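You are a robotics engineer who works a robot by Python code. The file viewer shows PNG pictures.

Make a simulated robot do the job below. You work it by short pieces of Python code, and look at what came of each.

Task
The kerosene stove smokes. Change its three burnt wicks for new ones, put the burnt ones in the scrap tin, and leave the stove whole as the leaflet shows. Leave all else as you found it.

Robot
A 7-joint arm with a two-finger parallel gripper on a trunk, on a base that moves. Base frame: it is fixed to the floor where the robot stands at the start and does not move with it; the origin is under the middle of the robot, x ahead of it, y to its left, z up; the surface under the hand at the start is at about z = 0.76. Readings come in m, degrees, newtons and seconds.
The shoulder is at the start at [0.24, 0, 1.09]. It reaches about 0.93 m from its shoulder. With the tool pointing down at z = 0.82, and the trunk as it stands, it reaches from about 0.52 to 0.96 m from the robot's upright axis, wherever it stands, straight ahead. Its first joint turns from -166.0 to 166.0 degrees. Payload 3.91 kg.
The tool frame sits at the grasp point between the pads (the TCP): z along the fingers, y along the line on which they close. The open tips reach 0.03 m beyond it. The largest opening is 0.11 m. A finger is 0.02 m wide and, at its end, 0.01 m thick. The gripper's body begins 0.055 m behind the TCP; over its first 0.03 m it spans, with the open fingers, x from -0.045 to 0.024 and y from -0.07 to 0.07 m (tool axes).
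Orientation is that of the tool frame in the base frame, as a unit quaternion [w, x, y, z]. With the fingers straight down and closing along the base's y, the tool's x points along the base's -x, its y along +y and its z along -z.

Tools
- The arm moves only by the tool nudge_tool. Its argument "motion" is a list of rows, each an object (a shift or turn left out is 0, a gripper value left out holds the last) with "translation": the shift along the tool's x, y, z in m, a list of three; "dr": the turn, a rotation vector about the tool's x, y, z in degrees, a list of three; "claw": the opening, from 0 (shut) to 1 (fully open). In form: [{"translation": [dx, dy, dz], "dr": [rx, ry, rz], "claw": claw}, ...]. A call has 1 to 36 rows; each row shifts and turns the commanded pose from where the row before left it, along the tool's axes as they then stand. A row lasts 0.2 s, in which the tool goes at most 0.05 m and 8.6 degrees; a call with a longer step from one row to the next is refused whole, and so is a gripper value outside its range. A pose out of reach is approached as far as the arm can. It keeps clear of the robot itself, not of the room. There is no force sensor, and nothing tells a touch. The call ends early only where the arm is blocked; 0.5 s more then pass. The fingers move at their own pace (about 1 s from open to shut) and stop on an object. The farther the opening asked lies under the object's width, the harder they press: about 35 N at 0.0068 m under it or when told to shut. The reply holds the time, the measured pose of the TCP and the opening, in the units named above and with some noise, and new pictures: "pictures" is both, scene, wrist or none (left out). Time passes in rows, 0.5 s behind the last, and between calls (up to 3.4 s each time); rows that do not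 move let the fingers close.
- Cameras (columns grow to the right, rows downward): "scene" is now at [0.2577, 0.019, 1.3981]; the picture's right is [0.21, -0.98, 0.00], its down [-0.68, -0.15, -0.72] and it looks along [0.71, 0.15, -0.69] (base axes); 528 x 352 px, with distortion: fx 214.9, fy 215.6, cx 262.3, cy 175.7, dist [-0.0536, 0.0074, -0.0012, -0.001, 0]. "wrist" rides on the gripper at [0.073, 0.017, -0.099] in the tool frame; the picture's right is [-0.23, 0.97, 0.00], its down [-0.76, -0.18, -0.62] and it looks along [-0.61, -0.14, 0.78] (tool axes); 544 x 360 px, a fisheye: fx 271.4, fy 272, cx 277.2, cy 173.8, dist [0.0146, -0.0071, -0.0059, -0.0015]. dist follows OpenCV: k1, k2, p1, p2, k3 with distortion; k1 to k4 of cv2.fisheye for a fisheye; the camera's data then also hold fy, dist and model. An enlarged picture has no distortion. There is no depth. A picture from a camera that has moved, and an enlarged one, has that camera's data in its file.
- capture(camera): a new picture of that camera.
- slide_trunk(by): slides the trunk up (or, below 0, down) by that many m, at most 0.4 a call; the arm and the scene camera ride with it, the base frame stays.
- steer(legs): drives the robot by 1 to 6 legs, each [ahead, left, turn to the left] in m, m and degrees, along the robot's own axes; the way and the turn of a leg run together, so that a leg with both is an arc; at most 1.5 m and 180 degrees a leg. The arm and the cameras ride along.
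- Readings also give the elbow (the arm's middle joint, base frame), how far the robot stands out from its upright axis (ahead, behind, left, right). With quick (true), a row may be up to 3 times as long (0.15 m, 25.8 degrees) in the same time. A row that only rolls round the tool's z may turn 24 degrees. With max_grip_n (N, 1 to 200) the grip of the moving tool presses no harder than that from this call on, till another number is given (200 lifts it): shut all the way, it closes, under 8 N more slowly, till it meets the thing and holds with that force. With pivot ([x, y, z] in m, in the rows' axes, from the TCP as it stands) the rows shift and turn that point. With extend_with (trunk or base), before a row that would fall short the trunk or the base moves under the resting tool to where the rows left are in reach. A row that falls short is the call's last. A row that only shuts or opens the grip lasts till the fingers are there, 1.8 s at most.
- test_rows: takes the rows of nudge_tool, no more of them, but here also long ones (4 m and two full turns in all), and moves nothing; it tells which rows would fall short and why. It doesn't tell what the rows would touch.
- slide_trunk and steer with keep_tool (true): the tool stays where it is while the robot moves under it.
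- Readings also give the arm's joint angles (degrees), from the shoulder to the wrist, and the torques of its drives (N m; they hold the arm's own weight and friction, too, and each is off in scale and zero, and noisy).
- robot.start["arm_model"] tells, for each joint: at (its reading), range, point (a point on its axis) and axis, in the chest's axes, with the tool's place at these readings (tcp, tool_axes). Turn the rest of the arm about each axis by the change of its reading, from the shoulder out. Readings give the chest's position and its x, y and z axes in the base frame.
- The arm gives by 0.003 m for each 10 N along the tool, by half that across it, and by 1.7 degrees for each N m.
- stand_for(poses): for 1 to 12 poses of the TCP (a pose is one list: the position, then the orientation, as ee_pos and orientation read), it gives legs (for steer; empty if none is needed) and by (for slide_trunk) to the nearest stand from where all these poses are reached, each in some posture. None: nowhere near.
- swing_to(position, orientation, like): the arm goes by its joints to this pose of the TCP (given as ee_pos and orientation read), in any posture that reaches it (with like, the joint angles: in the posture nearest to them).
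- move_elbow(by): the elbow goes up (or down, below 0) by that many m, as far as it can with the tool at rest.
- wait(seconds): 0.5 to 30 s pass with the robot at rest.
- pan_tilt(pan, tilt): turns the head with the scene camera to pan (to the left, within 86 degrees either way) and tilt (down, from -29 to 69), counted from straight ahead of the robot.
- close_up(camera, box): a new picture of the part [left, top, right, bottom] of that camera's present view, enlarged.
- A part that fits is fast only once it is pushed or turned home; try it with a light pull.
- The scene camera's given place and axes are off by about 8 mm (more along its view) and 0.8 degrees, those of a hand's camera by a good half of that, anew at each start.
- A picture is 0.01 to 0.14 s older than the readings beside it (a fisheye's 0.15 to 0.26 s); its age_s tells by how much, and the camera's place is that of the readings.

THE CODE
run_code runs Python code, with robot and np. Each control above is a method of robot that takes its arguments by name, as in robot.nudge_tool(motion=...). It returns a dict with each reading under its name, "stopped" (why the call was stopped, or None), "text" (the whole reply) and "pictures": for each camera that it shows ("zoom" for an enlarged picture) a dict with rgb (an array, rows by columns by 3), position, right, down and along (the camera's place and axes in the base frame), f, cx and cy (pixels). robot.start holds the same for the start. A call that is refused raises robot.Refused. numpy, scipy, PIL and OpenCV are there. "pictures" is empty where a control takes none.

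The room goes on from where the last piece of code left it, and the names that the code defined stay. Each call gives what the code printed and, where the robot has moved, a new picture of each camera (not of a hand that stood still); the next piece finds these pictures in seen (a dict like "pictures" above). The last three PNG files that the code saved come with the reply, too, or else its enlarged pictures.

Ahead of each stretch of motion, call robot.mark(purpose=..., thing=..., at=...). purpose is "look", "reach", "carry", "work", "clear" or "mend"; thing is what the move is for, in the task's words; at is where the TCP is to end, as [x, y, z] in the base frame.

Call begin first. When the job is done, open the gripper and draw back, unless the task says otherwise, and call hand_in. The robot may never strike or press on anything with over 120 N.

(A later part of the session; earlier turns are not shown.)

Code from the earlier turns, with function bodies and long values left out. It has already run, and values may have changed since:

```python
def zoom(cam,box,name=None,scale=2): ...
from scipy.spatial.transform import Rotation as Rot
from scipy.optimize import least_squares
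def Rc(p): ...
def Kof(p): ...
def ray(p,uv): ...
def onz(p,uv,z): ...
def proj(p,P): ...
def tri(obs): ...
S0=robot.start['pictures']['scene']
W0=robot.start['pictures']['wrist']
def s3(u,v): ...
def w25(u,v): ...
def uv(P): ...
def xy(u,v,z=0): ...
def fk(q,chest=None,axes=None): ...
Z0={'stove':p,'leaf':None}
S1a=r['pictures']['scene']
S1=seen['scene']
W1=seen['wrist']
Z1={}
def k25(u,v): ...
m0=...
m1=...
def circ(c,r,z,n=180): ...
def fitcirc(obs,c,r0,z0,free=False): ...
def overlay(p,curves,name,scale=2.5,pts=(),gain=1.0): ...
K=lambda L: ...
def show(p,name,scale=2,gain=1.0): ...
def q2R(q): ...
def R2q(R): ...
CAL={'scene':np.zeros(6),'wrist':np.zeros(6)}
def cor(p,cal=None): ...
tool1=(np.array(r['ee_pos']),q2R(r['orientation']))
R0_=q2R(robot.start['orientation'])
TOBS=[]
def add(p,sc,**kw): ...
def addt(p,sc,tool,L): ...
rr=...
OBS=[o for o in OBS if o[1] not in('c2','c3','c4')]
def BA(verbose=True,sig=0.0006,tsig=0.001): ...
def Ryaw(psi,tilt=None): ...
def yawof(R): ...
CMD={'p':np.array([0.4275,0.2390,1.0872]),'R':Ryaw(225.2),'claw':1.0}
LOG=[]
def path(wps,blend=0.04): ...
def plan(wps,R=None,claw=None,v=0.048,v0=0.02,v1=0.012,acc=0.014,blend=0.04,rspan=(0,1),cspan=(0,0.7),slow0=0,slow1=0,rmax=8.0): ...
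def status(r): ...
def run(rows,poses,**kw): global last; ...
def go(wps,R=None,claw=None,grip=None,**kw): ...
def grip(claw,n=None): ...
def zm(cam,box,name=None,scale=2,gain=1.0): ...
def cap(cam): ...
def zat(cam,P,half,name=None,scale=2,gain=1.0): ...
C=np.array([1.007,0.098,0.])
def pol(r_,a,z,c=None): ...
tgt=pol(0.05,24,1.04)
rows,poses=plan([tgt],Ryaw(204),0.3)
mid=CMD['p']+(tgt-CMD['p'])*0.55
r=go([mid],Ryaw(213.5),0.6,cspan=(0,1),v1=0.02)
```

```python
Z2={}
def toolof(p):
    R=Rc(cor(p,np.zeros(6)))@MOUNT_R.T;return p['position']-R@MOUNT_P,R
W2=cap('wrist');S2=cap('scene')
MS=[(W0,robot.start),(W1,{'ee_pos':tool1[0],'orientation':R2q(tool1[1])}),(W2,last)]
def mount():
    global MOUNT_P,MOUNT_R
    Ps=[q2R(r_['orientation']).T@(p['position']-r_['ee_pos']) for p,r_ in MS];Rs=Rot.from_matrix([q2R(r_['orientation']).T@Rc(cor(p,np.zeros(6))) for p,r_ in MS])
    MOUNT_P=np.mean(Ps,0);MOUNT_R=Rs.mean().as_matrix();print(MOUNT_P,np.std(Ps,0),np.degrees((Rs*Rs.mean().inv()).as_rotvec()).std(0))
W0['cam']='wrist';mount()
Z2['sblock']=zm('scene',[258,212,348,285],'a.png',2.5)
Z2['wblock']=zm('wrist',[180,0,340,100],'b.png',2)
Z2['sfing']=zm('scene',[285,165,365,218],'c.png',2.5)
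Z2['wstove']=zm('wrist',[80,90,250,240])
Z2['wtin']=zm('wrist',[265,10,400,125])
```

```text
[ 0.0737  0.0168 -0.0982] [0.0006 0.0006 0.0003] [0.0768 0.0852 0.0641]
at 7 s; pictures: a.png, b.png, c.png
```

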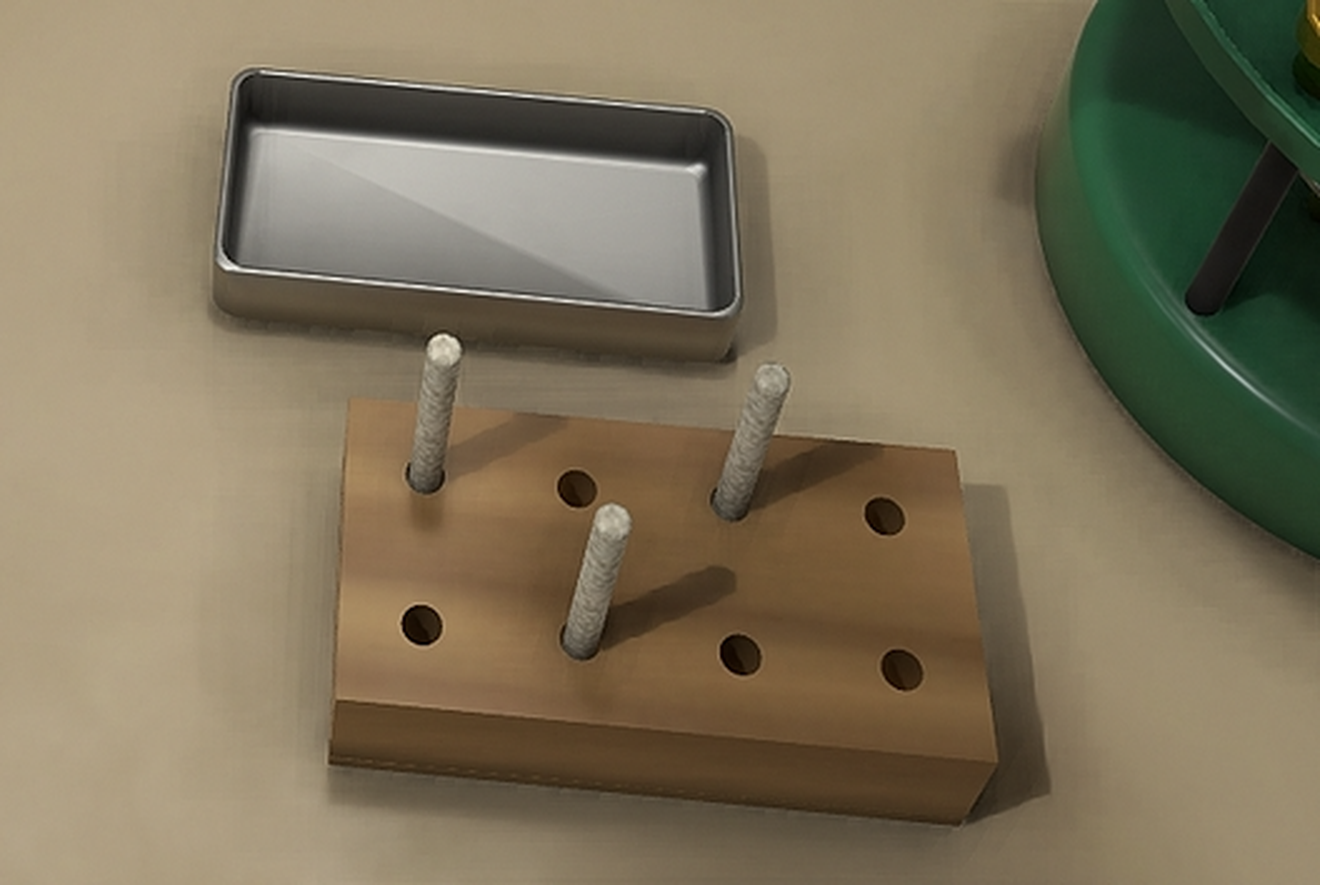

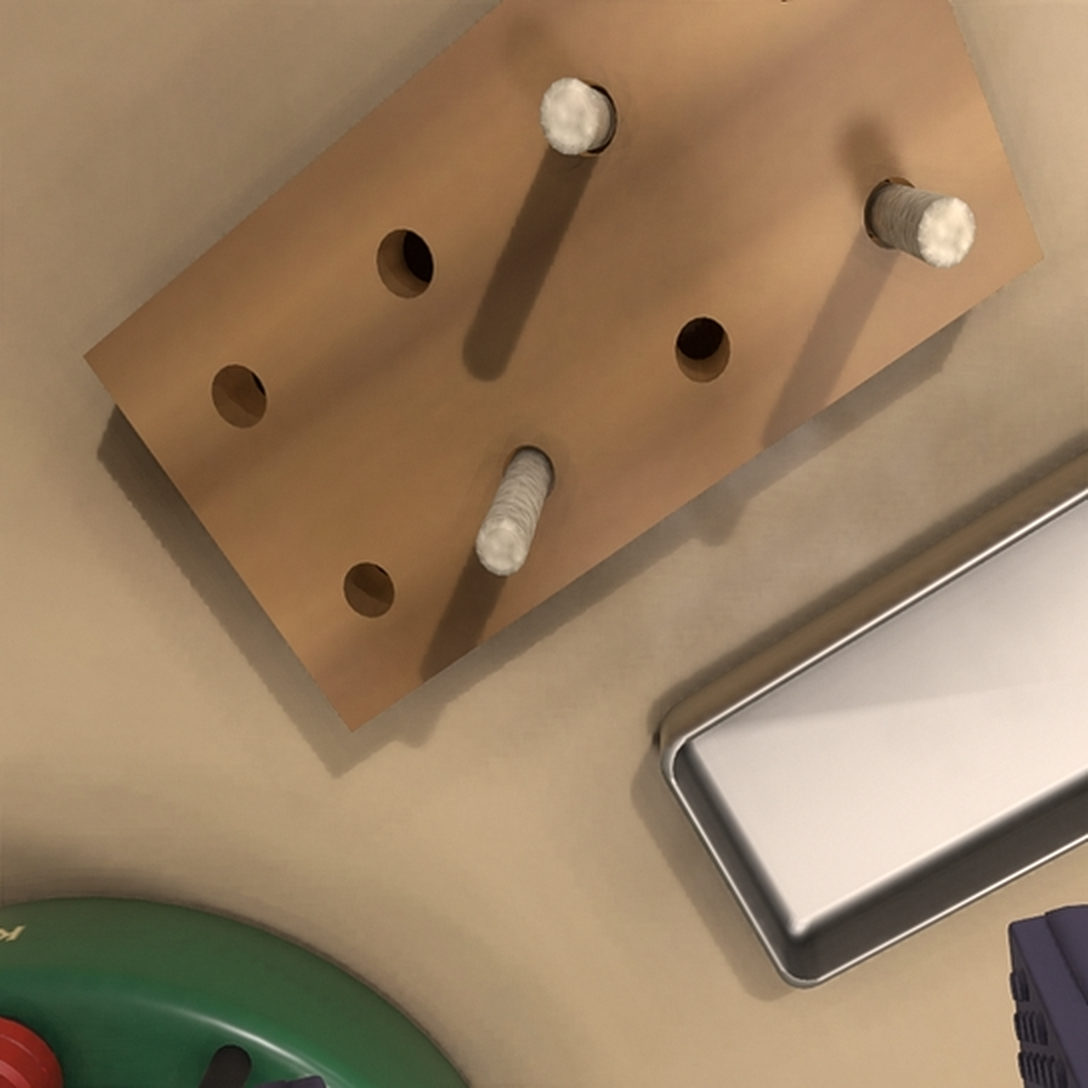

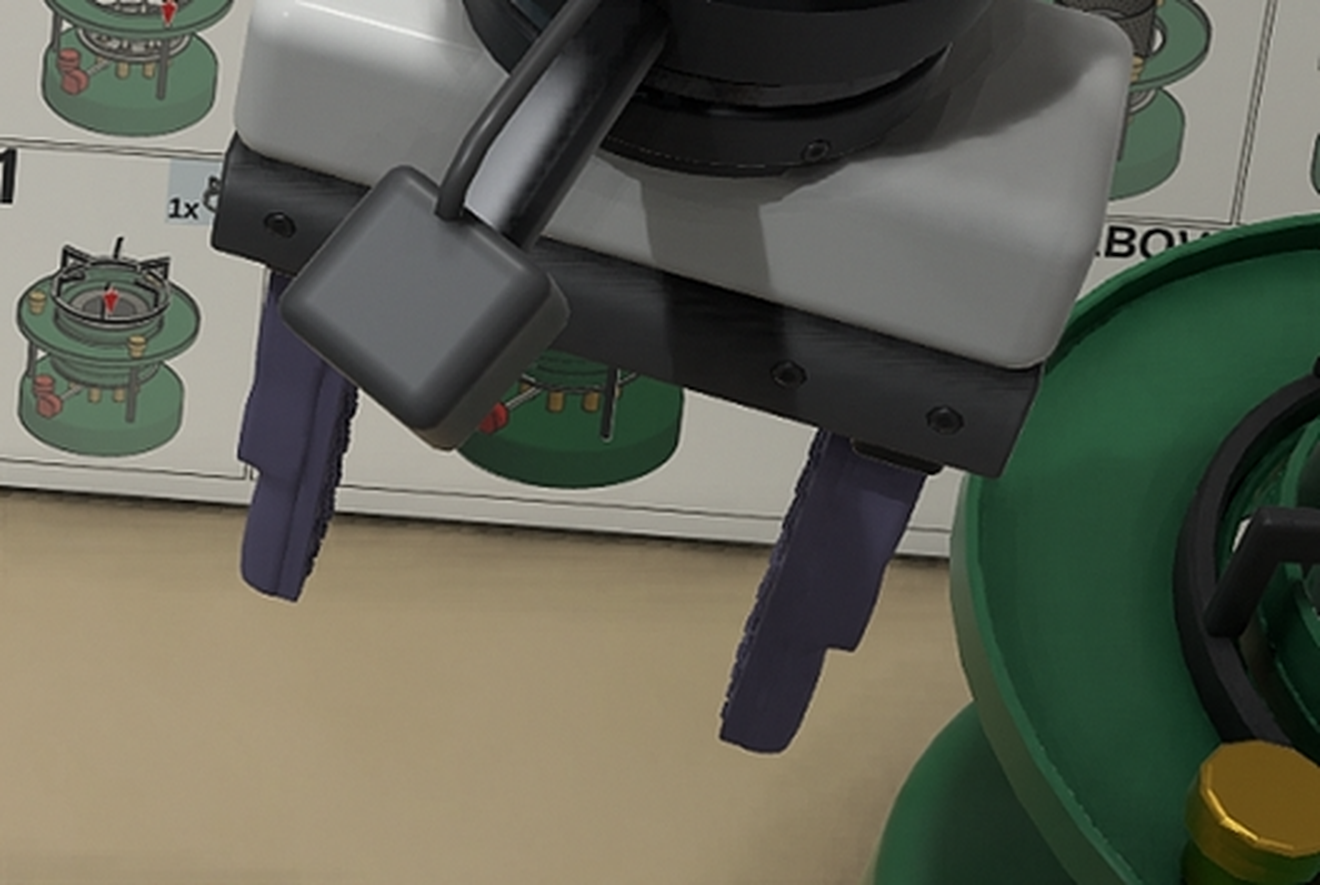

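```python
show(Z2['wstove'],'a.png',2,1.3);show(Z2['wtin'],'b.png',2)
```

```text
at 7 s; pictures: a.png, b.png
```

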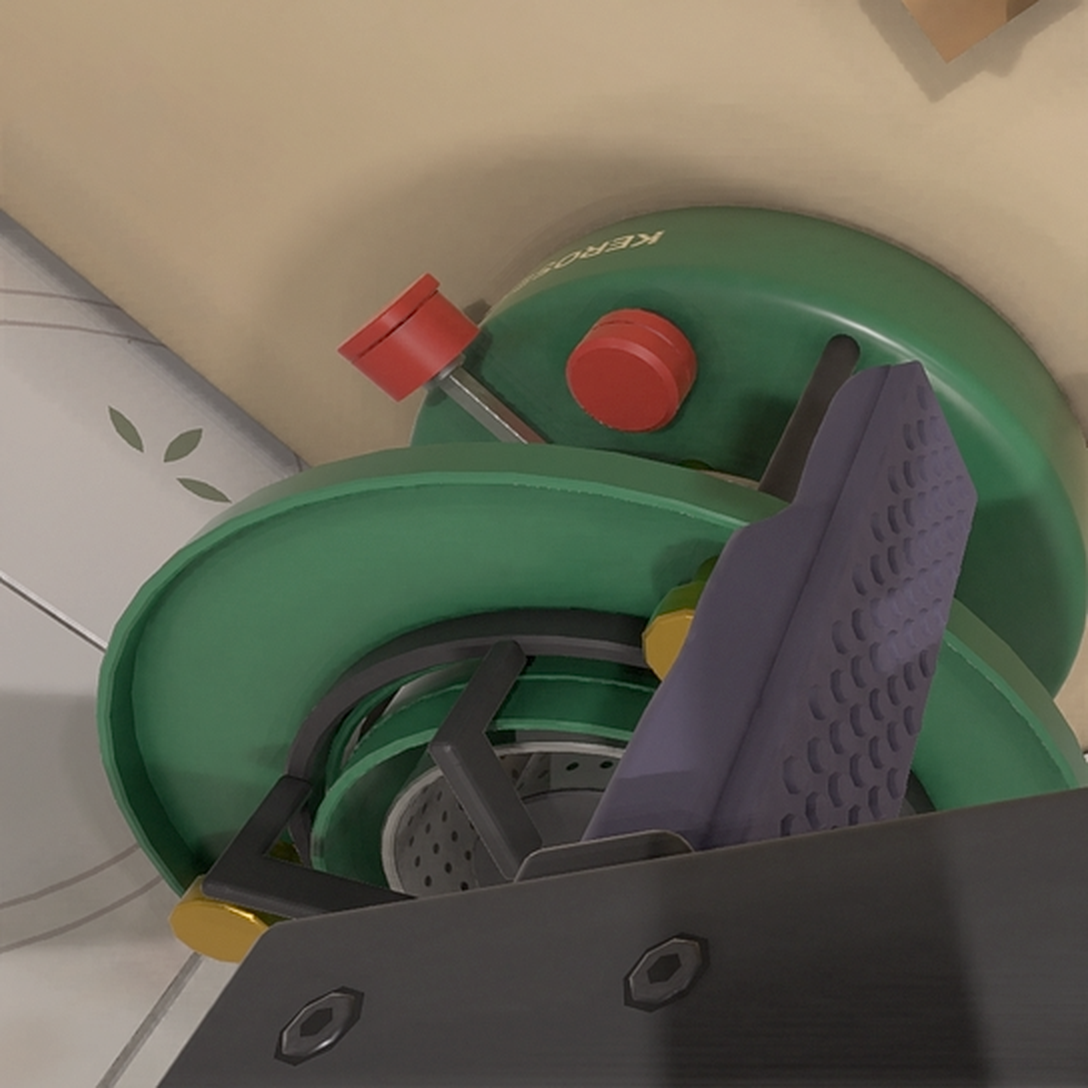

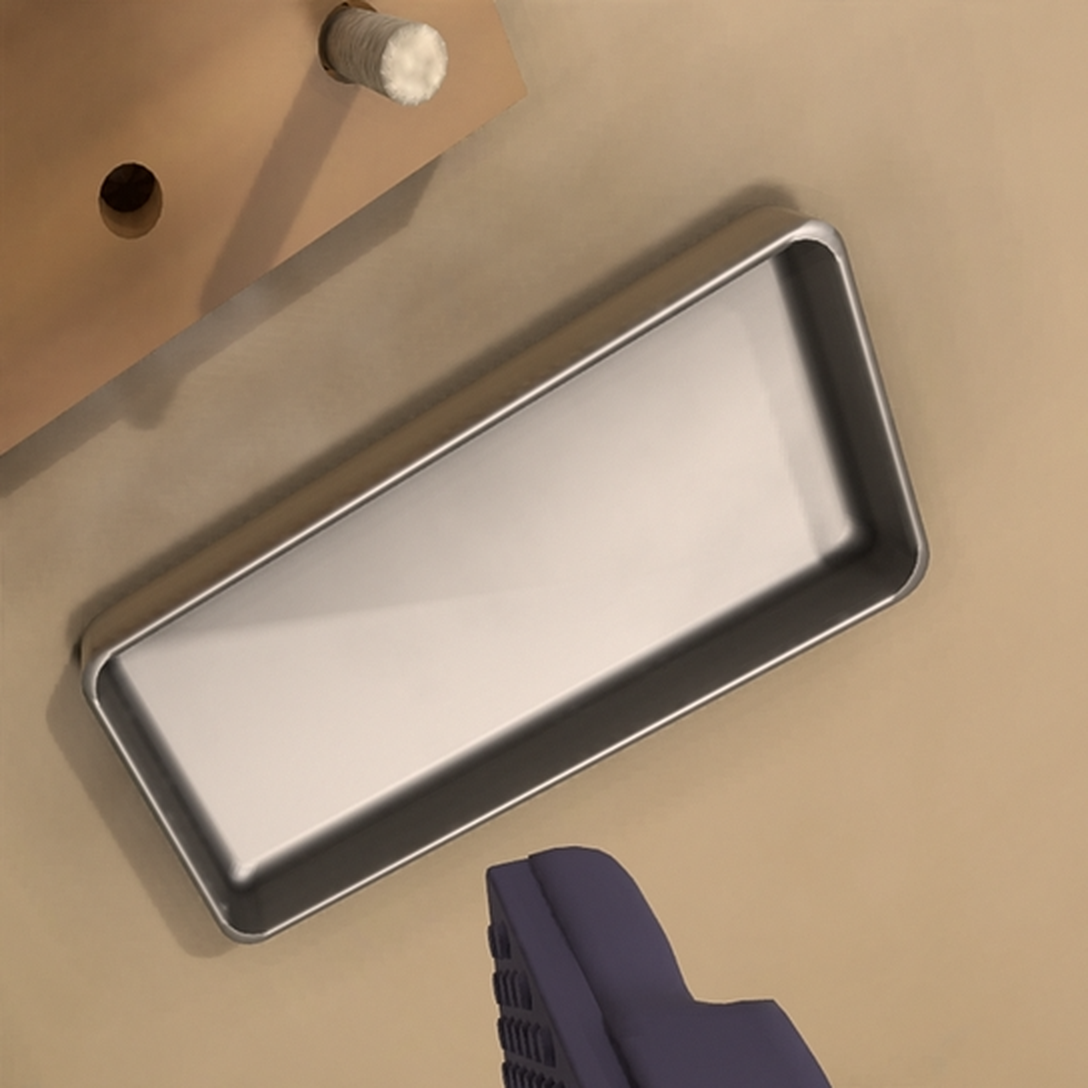

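```python
add(Z2['sblock'],2.5,h1=(421,625),h3=(740,654),h4=(902,670),g2=(577,488),g4=(884,516),wh2=(612,521),wg1=(444,350),wg3=(772,380),tFL=(335,699),tFR=(997,762),tBL=(349,398),tBR=(955,450),bFL=(328,765),bFR=(962,824))
add(Z2['wblock'],2,h3=(405,263),h4=(239,396),g2=(702,349),g4=(368,589),wh2=(573,116),wg1=(946,231),wg3=(502,546),tFR=(83,355),tBL=(1045,258),tBR=(353,732))
add(Z0['block'],2.5,g2=(557,367),wg1=(373,242),tBL=(256,459))
add(Z1['wblock'],2.5,tBR=(441,920))
add(Z2['wstove'],2,o5=(437,743),o4=(208,886),nC=(220,932),cap=(624,382))
add(Z1['stove'],2.5,cap=(487,617))
add(Z1['wblock'],2.5,cap=(88,1153))
tool2=toolof(W2);g=last['finger_gap']/2
addt(Z2['wtin'],2,tool2,[((.01,g,.03),(487,868))])
addt(Z2['wstove'],2,tool2,[((.01,-g,.03),(918,361)),((-.01,-g,.03),(977,495))])
addt(Z2['sfing'],2.5,tool2,[((.01,g,.03),(297,602)),((.01,-g,.03),(720,740))])
PT=BA()
```

```text
scene [ 3.4374  2.7327 -4.3396] [-0.4561  0.1925 -0.031 ] sd [1.6 0.9 0.6] [0.08 0.13 0.06]
wrist [-0.0401  4.6156 -4.4552] [-0.2711 -0.1097  0.0988] sd [0.4 0.4 0.7] [0.1  0.07 0.06]
bBL [0.6944 0.2204 0.7613] [2.1 0.7 2.9] [0.4 0.2]
bFL [0.642  0.1538 0.7625] [0.8 0.5 1.5] [0.2 0.1 0.2]
bFR [0.7772 0.0496 0.7595] [1.  0.6 1.6] [0.5 0.  0.4]
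c1 [0.4106 0.3953 0.7617] [0.5 2.3 4.3] [0.9 0.4]
cap [0.9313 0.0561 0.8425] [1.3 0.6 1.7] [1.  1.1 1.1]
g2 [0.7319 0.1648 0.8052] [0.5 0.5 1.4] [0.2 0.1 0.1]
g4 [0.7977 0.113  0.8052] [0.6 0.4 1.2] [0.2 0.2 0.3 0.2]
h1 [0.6724 0.1574 0.8058] [0.9 0.5 1.4] [0.2 0.1 0.1]
h2 [0.7054 0.1317 0.8054] [1.7 0.5 2.1] [0.2 0.1]
h3 [0.7389 0.1061 0.8052] [0.5 0.4 1.1] [0.2 0.2 0.2 0.1]
h4 [0.772  0.0802 0.8051] [0.6 0.5 1.1] [0.3 0.1 0.2 0.1]
i1 [1.0138 0.1359 0.9763] [3.2 1.  2.5] [0.5 0.5]
i2 [1.0472 0.1123 0.9763] [3.4 0.9 2.5] [0.1 0.1]
i3 [1.0414 0.072  0.9766] [3.4 0.8 2.5] [0.1 0.1]
i4 [1.0075 0.0555 0.9735] [3.1 0.8 2.5] [0.1 0.1]
i5 [0.9763 0.0803 0.9727] [2.9 0.8 2.4] [0. 0.]
i6 [0.9813 0.1211 0.9734] [2.9 0.9 2.3] [0.1 0.1]
knob [1.0124 0.0962 0.9571] [3.1 0.9 2.5] [0.1 0.1]
nA [0.9127 0.1074 0.9552] [2.5 0.8 2.3] [0.4 0.4]
nB [1.07   0.1756 0.9554] [3.5 1.1 2.6] [0. 0.]
nC [1.0503 0.0045 0.9561] [1.8 0.7 1.5] [0.8 0.  0.3]
o1 [1.0205 0.1764 0.9745] [3.2 1.1 2.5] [0.5 0.5]
o2 [1.0879 0.1285 0.9736] [3.7 1.  2.6] [0.3 0.3]
o3 [1.0802 0.0477 0.9728] [3.7 0.8 2.6] [0.1 0.1]
o4 [1.0044 0.0152 0.9739] [1.6 0.6 1.3] [0.2 0.4 0.2]
o5 [0.936  0.0642 0.9753] [1.5 0.5 1.4] [0.8 0.6 0.2]
o6 [0.9464 0.1449 0.9743] [2.8 1.  2.4] [0.7 0.7]
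tBL [0.6951 0.2214 0.8036] [0.5 0.6 1.4] [0.3 0.2 0.4]
tBR [0.8287 0.1166 0.8037] [0.7 0.5 1.3] [0.2 0.1 0.1]
tFL [0.6429 0.1545 0.8055] [0.9 0.5 1.5] [0.8 0.7 0.9]
tFR [0.7759 0.05   0.805 ] [0.6 0.5 1.1] [0.3 0.1 0.2 0.2]
wg1 [0.6986 0.1907 0.875 ] [0.5 0.5 1.3] [0.4 0.1 0.3]
wg3 [0.765  0.1393 0.8726] [0.7 0.5 2.1] [0. 0.]
wh2 [0.7057 0.1322 0.8746] [0.5 0.4 1. ] [0.5 0.3 0.4 0.5]
tool [0.3 0.7 0.6 0.6 0.4 0.9 1.3 0.7 0.6 0.5 0.4 1.4] rms 0.45124720610707797
at 7 s; pictures: none, as the robot has not moved
```

```python
C=np.array([1.011,0.096,0.])
tgt=pol(0.05,24,1.03)
r=go([tgt+[-0.02,0.005,0.02],tgt],Ryaw(204),0.3,blend=0.03)
W3=cap('wrist');MS.append((W3,last));mount()
Z3={}
Z3['w']=zm('wrist',[150,0,400,220],'a.png',2.4,1.4)
Z3['s']=zm('scene',[340,160,440,245],'b.png',2.5,1.4)
```

```text
t 9.1 pos [1.0549 0.1166 1.0296] err mm [-1.8  0.3 -0.4] rot err [0.11 0.02 0.13] yaw 204.1 gap 0.0334 stopped None
  q [64.1, 93.8, -82.9, 71.5, 91.4, -97.9, 29.0] tq [-0.03, 18.18, 7.47, 0.42, -0.12, -0.09, -0.03] elbow uv [0.3967 0.7263] 1.1846 chest z 1.1557
[ 0.0737  0.0167 -0.0984] [0.0005 0.0006 0.0004] [0.0747 0.0812 0.0931]
at 9 s; pictures: scene, wrist, a.png, b.png
```

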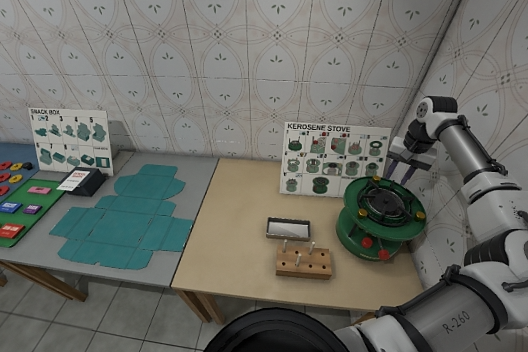

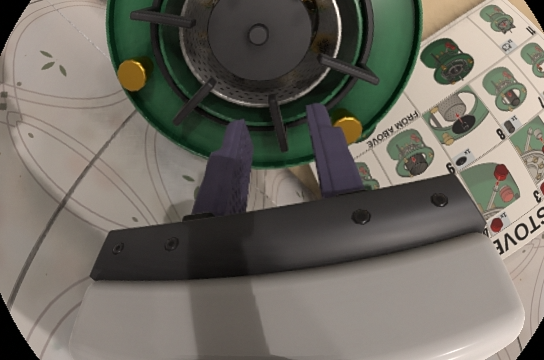

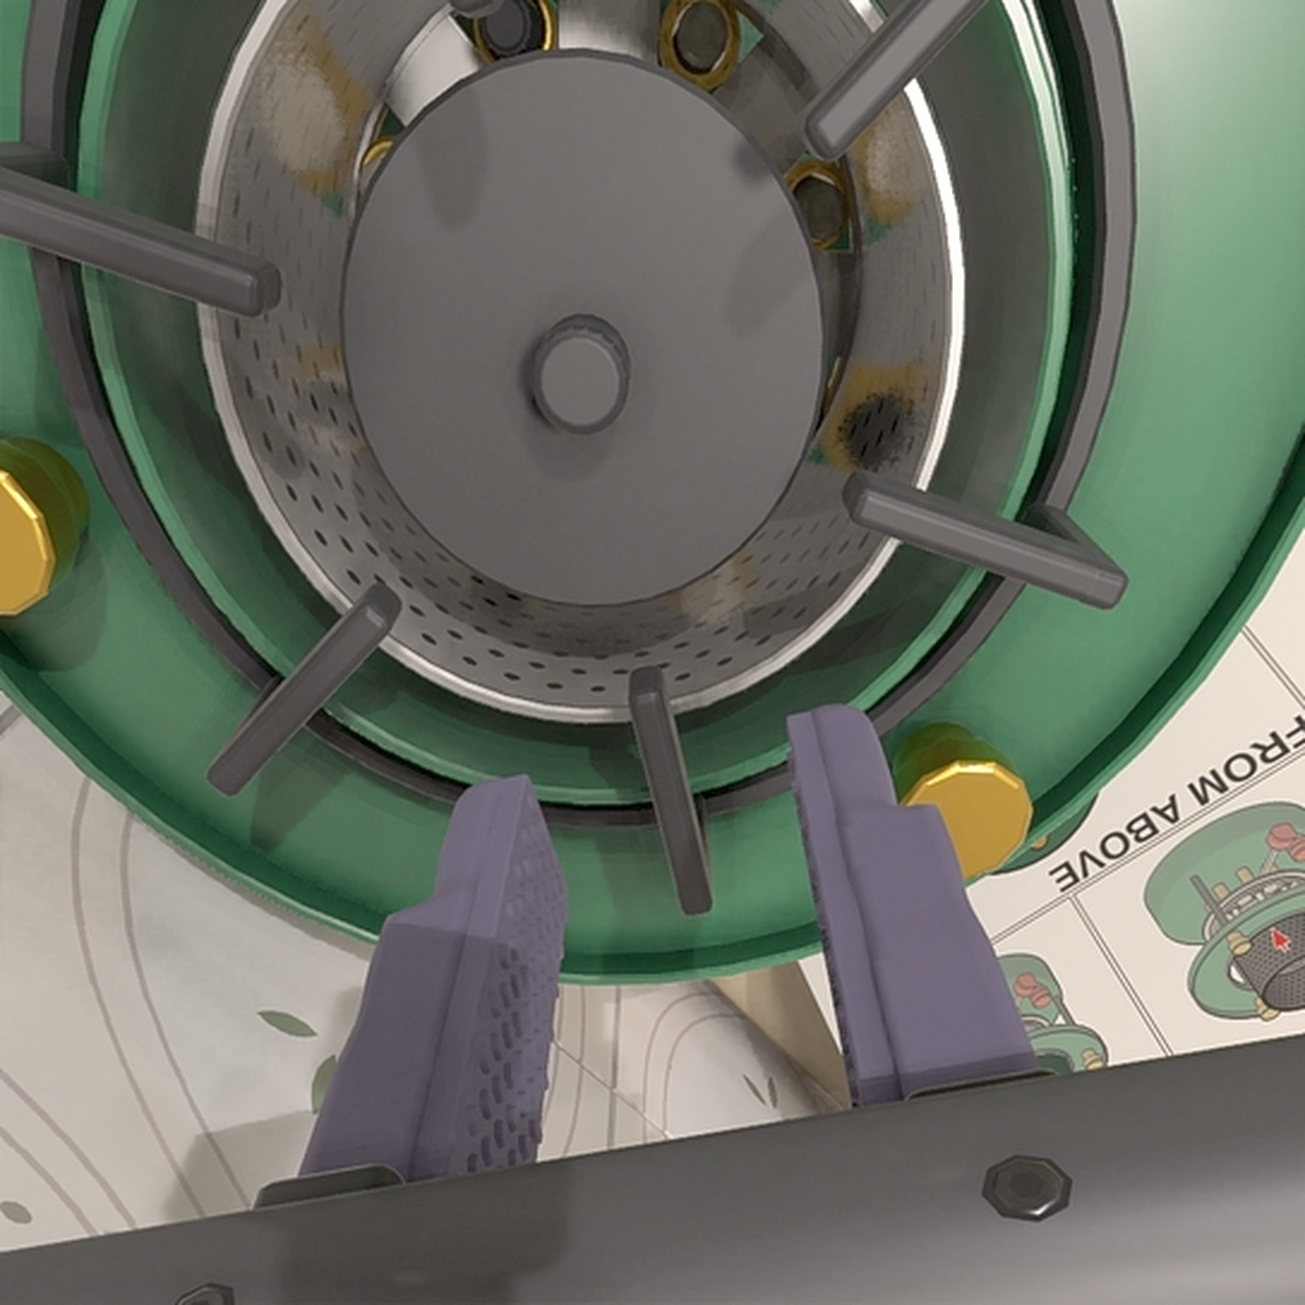

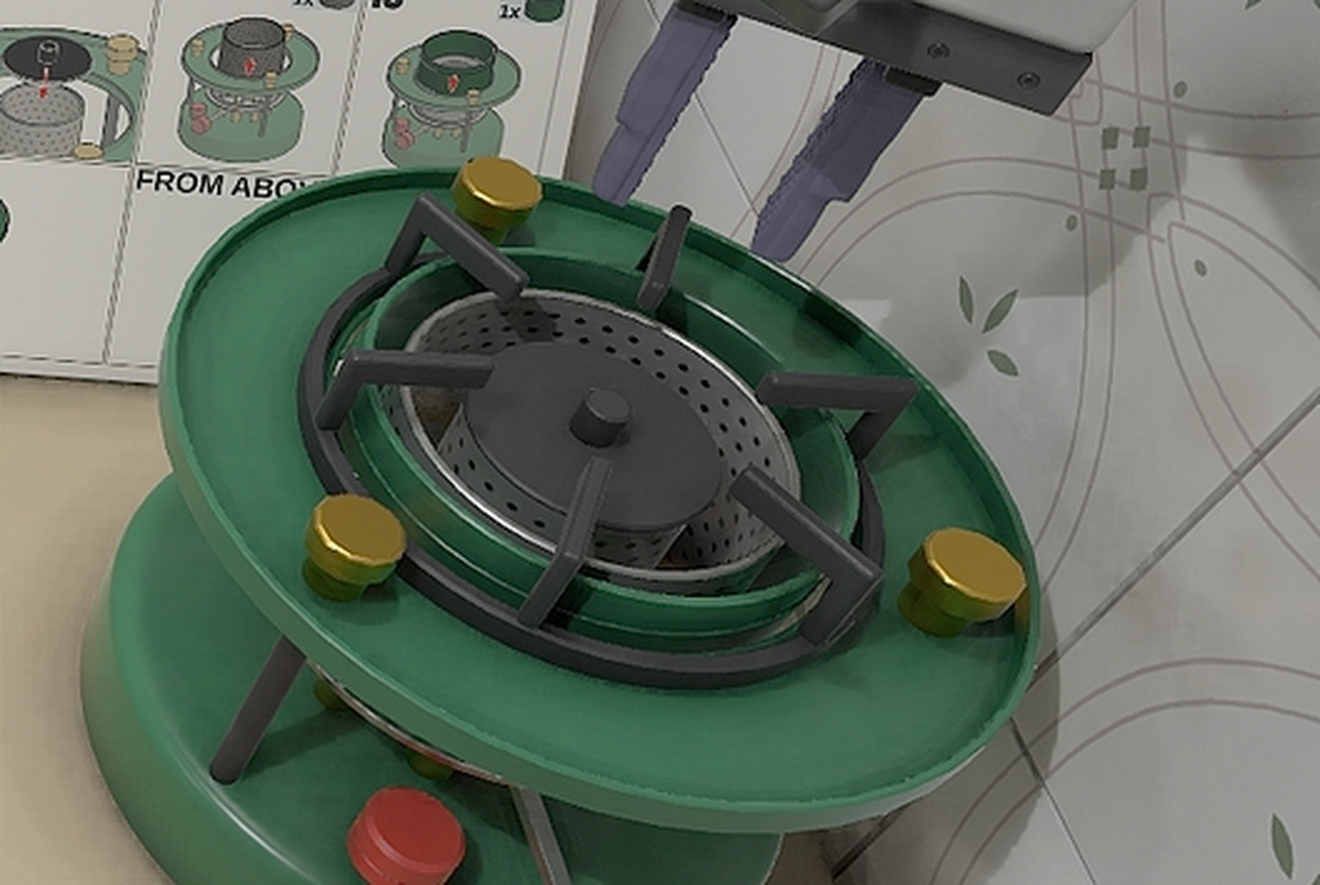

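```python
add(Z3['w'],2.4,knob=(582,381),i2=(648,683),o2=(696,902),i1=(866,497),o1=(1112,588),i3=(378,612),o3=(222,778),i4=(250,288),i6=(827,135),nB=(966,818))
add(Z3['s'],2.5,knob=(607,407),nA=(357,528),nB=(498,181),nC=(975,562),o1=(423,197),i1=(520,280),o2=(680,209),i2=(653,285),o3=(911,385),i3=(770,378),o4=(878,572),i4=(748,473),o5=(572,555),i5=(600,462),o6=(353,355),i6=(488,368),cap=(413,823))
tool3=toolof(W3);g=last['finger_gap']/2
addt(Z3['w'],2.4,tool3,[((.01,g,.03),(787,716)),((.01,-g,.03),(527,775)),((-.01,-g,.03),(567,893))])
addt(Z3['s'],2.5,tool3,[((.01,g,.03),(625,206)),((.01,-g,.03),(752,247))])
PT=BA()
zm('scene',[280,160,350,200],'a.png',2.5,1.2)
Z3['wleaf']=zm('wrist',[350,0,544,170],'b.png',2.4)
Z3['wL']=zm('wrist',[105,10,225,130],'c.png',2,1.4)
```

```text
scene [ 2.3716  1.9464 -4.0039] [-0.6117  0.3143  0.068 ] sd [1.3 0.8 0.5] [0.07 0.09 0.04]
wrist [ 0.0851  5.0737 -3.8763] [-0.028  -0.1462  0.0682] sd [0.3 0.3 0.7] [0.08 0.05 0.05]
bBL [0.6931 0.2196 0.7608] [2.1 0.6 2.9] [0.1 0. ]
bFL [0.6412 0.1531 0.7617] [0.8 0.4 1.5] [0.4 0.1 0.3]
bFR [0.7766 0.0486 0.7581] [1.  0.4 1.5] [0.3 0.1 0.2]
c1 [0.41   0.3951 0.7599] [0.5 2.2 4.3] [1.5 0.5]
cap [0.932  0.0553 0.8402] [1.1 0.4 1.4] [1.2 1.1 1.  1.1]
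g2 [0.7313 0.1643 0.804 ] [0.5 0.4 1.3] [0.2 0.  0.1]
g4 [0.7974 0.1123 0.8035] [0.6 0.3 1.1] [0.2 0.2 0.1 0.1]
h1 [0.6718 0.1568 0.8048] [0.8 0.4 1.4] [0.3 0.2 0.1]
h2 [0.7045 0.1311 0.8048] [1.7 0.4 2.1] [0.1 0. ]
h3 [0.7384 0.1054 0.8039] [0.5 0.3 1. ] [0.3 0.2 0.2 0.2]
h4 [0.7715 0.0795 0.8037] [0.5 0.3 1. ] [0.4 0.1 0.4 0.1]
i1 [1.018  0.136  0.9716] [0.6 0.4 1. ] [0.7 0.8 0.2 0.4]
i2 [1.049  0.1114 0.9733] [0.8 0.4 1.1] [0.2 0.1 0.1 0.6]
i3 [1.0463 0.071  0.9716] [0.7 0.4 1. ] [0.3 0.7 0.2 0.3]
i4 [1.009  0.0542 0.9707] [0.6 0.4 0.9] [0.4 0.3 0.2 0.5]
i5 [0.9761 0.0793 0.971 ] [2.4 0.6 2.1] [0.  0.4 0.4]
i6 [0.9812 0.1201 0.9711] [0.5 0.4 0.9] [0.5 0.7 0.1 1.7]
knob [1.0145 0.0953 0.9538] [0.6 0.3 0.9] [0.2 0.1 0.  0.3]
nA [0.9126 0.1067 0.9537] [2.1 0.7 2.1] [0.1 0.7 0.5]
nB [1.0723 0.1749 0.9522] [0.9 0.5 1.2] [0.3 0.1 0.2 0.8]
nC [1.0528 0.0032 0.9531] [1.3 0.4 1.2] [1.2 0.4 0.6 0.1]
o1 [1.0236 0.1757 0.9706] [0.7 0.5 1. ] [0.3 1.  0.7 0.8]
o2 [1.0866 0.1268 0.9727] [1.1 0.4 1.3] [0.6 0.6 0.3 0.5]
o3 [1.0786 0.0466 0.9717] [0.9 0.4 1. ] [0.2 1.  0.6 0.2]
o4 [1.0062 0.0142 0.9713] [1.2 0.4 1.1] [0.2 0.2 0.1 0.2]
o5 [0.9381 0.0634 0.9725] [1.1 0.4 1.1] [0.8 0.5 0.1 0.4]
o6 [0.9479 0.1443 0.9717] [2.3 0.9 2.1] [0.7 0.7 0.2]
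tBL [0.6944 0.2208 0.8028] [0.5 0.5 1.3] [0.5 0.3 0.4]
tBR [0.8286 0.1159 0.8018] [0.6 0.4 1.2] [0.1 0.2 0.2]
tFL [0.6423 0.154  0.8047] [0.8 0.4 1.4] [0.6 0.6 0.9]
tFR [0.7754 0.0492 0.8036] [0.5 0.4 1. ] [0.4 0.  0.4 0.1]
wg1 [0.6982 0.1904 0.874 ] [0.5 0.4 1.2] [0.6 0.2 0.4]
wg3 [0.765  0.1389 0.8704] [0.7 0.4 2. ] [0.2 0.1]
wh2 [0.7053 0.1318 0.8735] [0.5 0.3 0.9] [0.6 0.3 0.6 0.6]
tool [0.2 0.7 0.6 0.7 0.5 0.8 0.9 0.6 0.5 0.6 1.3 2.2 0.7 0.8 1.  0.4 1.8] rms 0.5898616075859782
at 9 s; pictures: a.png, b.png, c.png
```

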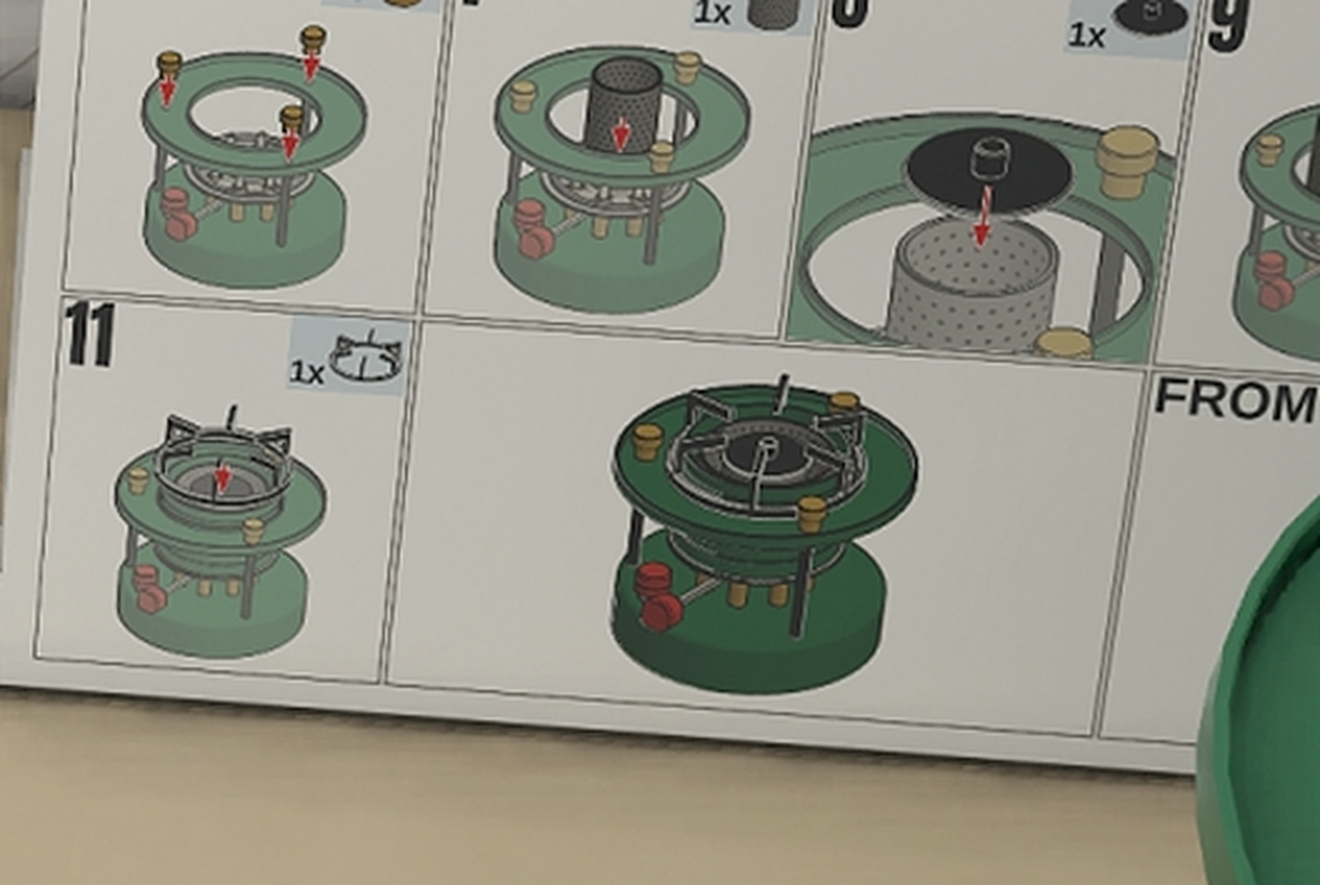

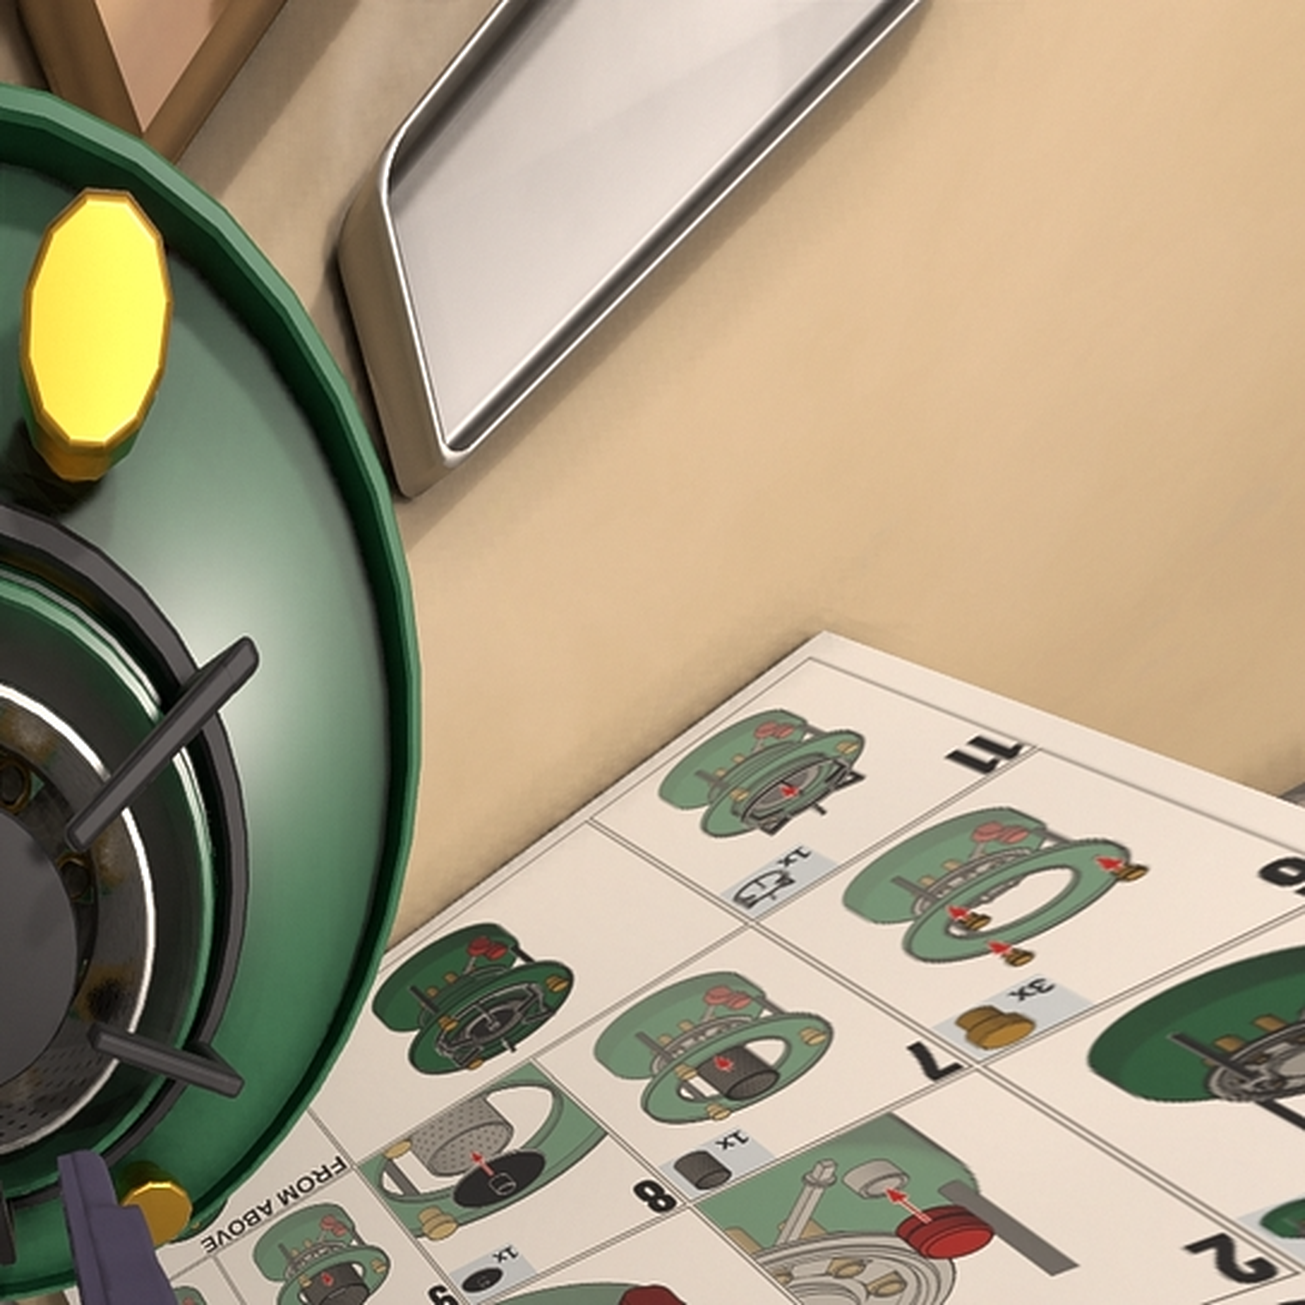

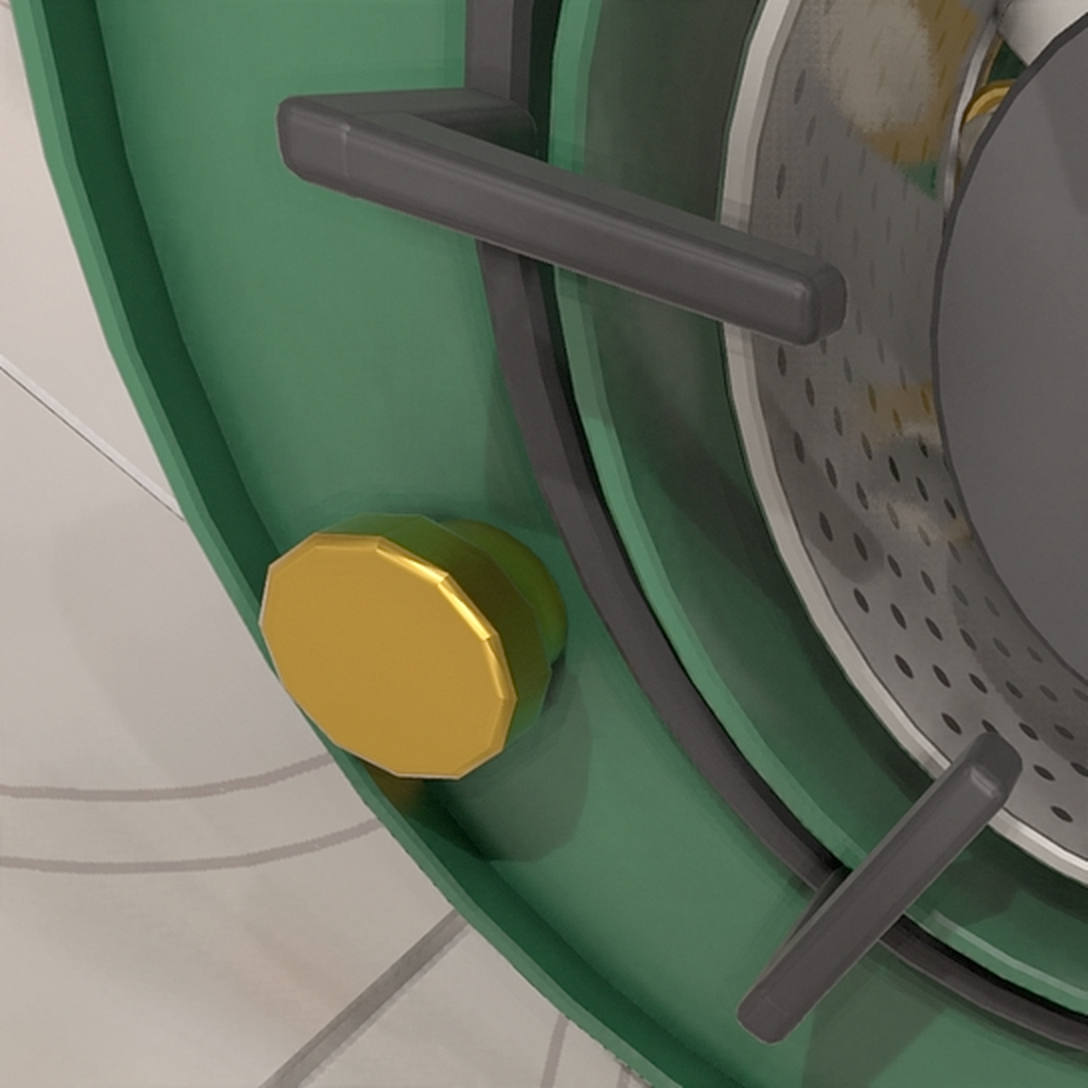

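```python
add(Z3['wL'],2,nC=(385,660),o4=(295,140),i3=(990,775),o3=(768,1012))
add(Z3['wleaf'],2.4,nA=(98,319),o6=(247,650))
PT=BA(False)
for k in ('nA','nB','nC','knob','i2','o2','bFR','bFL','h3'): print(k,PT[k])
C=np.mean([PT[k] for k in ('nA','nB','nC')],0);print('C',C,[np.hypot(*(PT[k]-C)[:2]) for k in ('nA','nB','nC')])
print('grate c',np.mean([PT['o%d'%i] for i in range(1,7)],0),np.mean([PT['i%d'%i] for i in range(1,7)],0))
for i in range(1,7): d=PT['o%d'%i]-C;print(i,round(np.degrees(np.arctan2(d[1],d[0])),1),round(np.hypot(*d[:2]),4))
def KS(L,sc): return [((u+.5)/sc-.5,(v+.5)/sc-.5) for u,v in L]
a0,a1,w3,wl,wf=cor(Z0['stove']),cor(Z1['top']),cor(Z3['w']),cor(Z3['wL']),cor(Z3['wleaf'])
F={}
F['shield_mid']=fitcirc([(a1,K([(366,240),(560,131),(955,420),(760,556),(480,455)])),(a0,K([(404,395),(690,246),(970,400),(690,541)])),(w3,KS([(90,100),(110,370),(220,620),(600,795),(800,757),(1000,560),(1060,300),(1040,80)],2.4))],C,0.065,0.95,True)
F['osleeve_mid']=fitcirc([(a1,K([(411,280),(580,180),(886,420),(740,525),(520,450)])),(a0,K([(456,405),(690,292),(915,420),(690,527)])),(w3,KS([(207,200),(240,30),(240,440),(450,680),(600,715),(760,680),(920,480),(958,290),(925,110)],2.4))],C,0.053,0.95,True)
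F['lid']=fitcirc([(a1,K([(484,320),(795,410),(690,466),(560,421),(600,240)])),(a0,K([(541,425),(831,425),(690,497),(690,338)])),(w3,KS([(345,310),(590,605),(822,340),(580,56),(430,545),(740,545)],2.4))],C,0.035,0.94,True)
for k in F: print(k,F[k])
Z3['wgap']=zm('wrist',[240,85,320,150],'a.png',2,1.5)
Z3['wgap2']=zm('wrist',[320,10,390,80],'b.png',2,1.5)
overlay(w3,[circ(F[k][0][2:],*F[k][0][:2]) for k in F],'c.png',2.4,gain=1.4)
```

```text
scene [ 2.7123  1.7431 -3.8636] [-0.6491  0.2882  0.08  ] sd [1.3 0.8 0.5] [0.06 0.09 0.04]
wrist [ 0.0364  5.3147 -3.8756] [ 0.0337 -0.1292  0.0759] sd [0.3 0.3 0.7] [0.07 0.05 0.05]
tool [0.3 0.7 0.6 0.7 0.5 0.8 1.  0.6 0.6 0.6 1.4 2.3 0.7 0.9 1.  0.5 1.5] rms 0.6116359838802712
nA [0.9143 0.1069 0.9517]
nB [1.0727 0.1751 0.9515]
nC [1.0537 0.0032 0.952 ]
knob [1.0146 0.0953 0.9533]
i2 [1.0493 0.1115 0.9727]
o2 [1.0872 0.1269 0.9718]
bFR [0.7765 0.0486 0.7576]
bFL [0.6411 0.153  0.7614]
h3 [0.7382 0.1053 0.8036]
C [1.0136 0.0951 0.9517] [np.float64(0.09994761557398388), np.float64(0.0994996783050878), np.float64(0.10027493091827694)]
grate c [1.0137 0.0952 0.9711] [1.0135 0.0953 0.971 ]
1 82.8 0.0814
2 23.4 0.0802
3 -36.6 0.0809
4 -95.7 0.0811
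5 -157.2 0.0818
6 142.9 0.0811
shield_mid (array([0.0693, 0.9491, 1.0153, 0.0952]), array([-0.1, -1. , -0.3, -1.2,  0.9, -0.2, -0.7, -0.3, -0.5,  0.7, -0.2,  2.2, -1.5,  1.1,  1.7, -0.5, -0. ]))
osleeve_mid (array([0.0555, 0.9446, 1.0141, 0.095 ]), array([ 0.2,  0.1,  0.5, -0.1, -0.1,  0.6, -1.1,  0.6, -0.9, -0.5,  1.4, -0.7, -0.2, -0.1,  1.3, -0.6, -0.2, -0. ]))
lid (array([0.0365, 0.941 , 1.015 , 0.095 ]), array([ 0.9,  0.2, -0.3,  0.3,  0.5, -0.7, -0.5,  0.5,  0.4, -0.5, -0.5, -0.4, -0.1,  1. , -0.5]))
at 9 s; pictures: a.png, b.png, c.png
```

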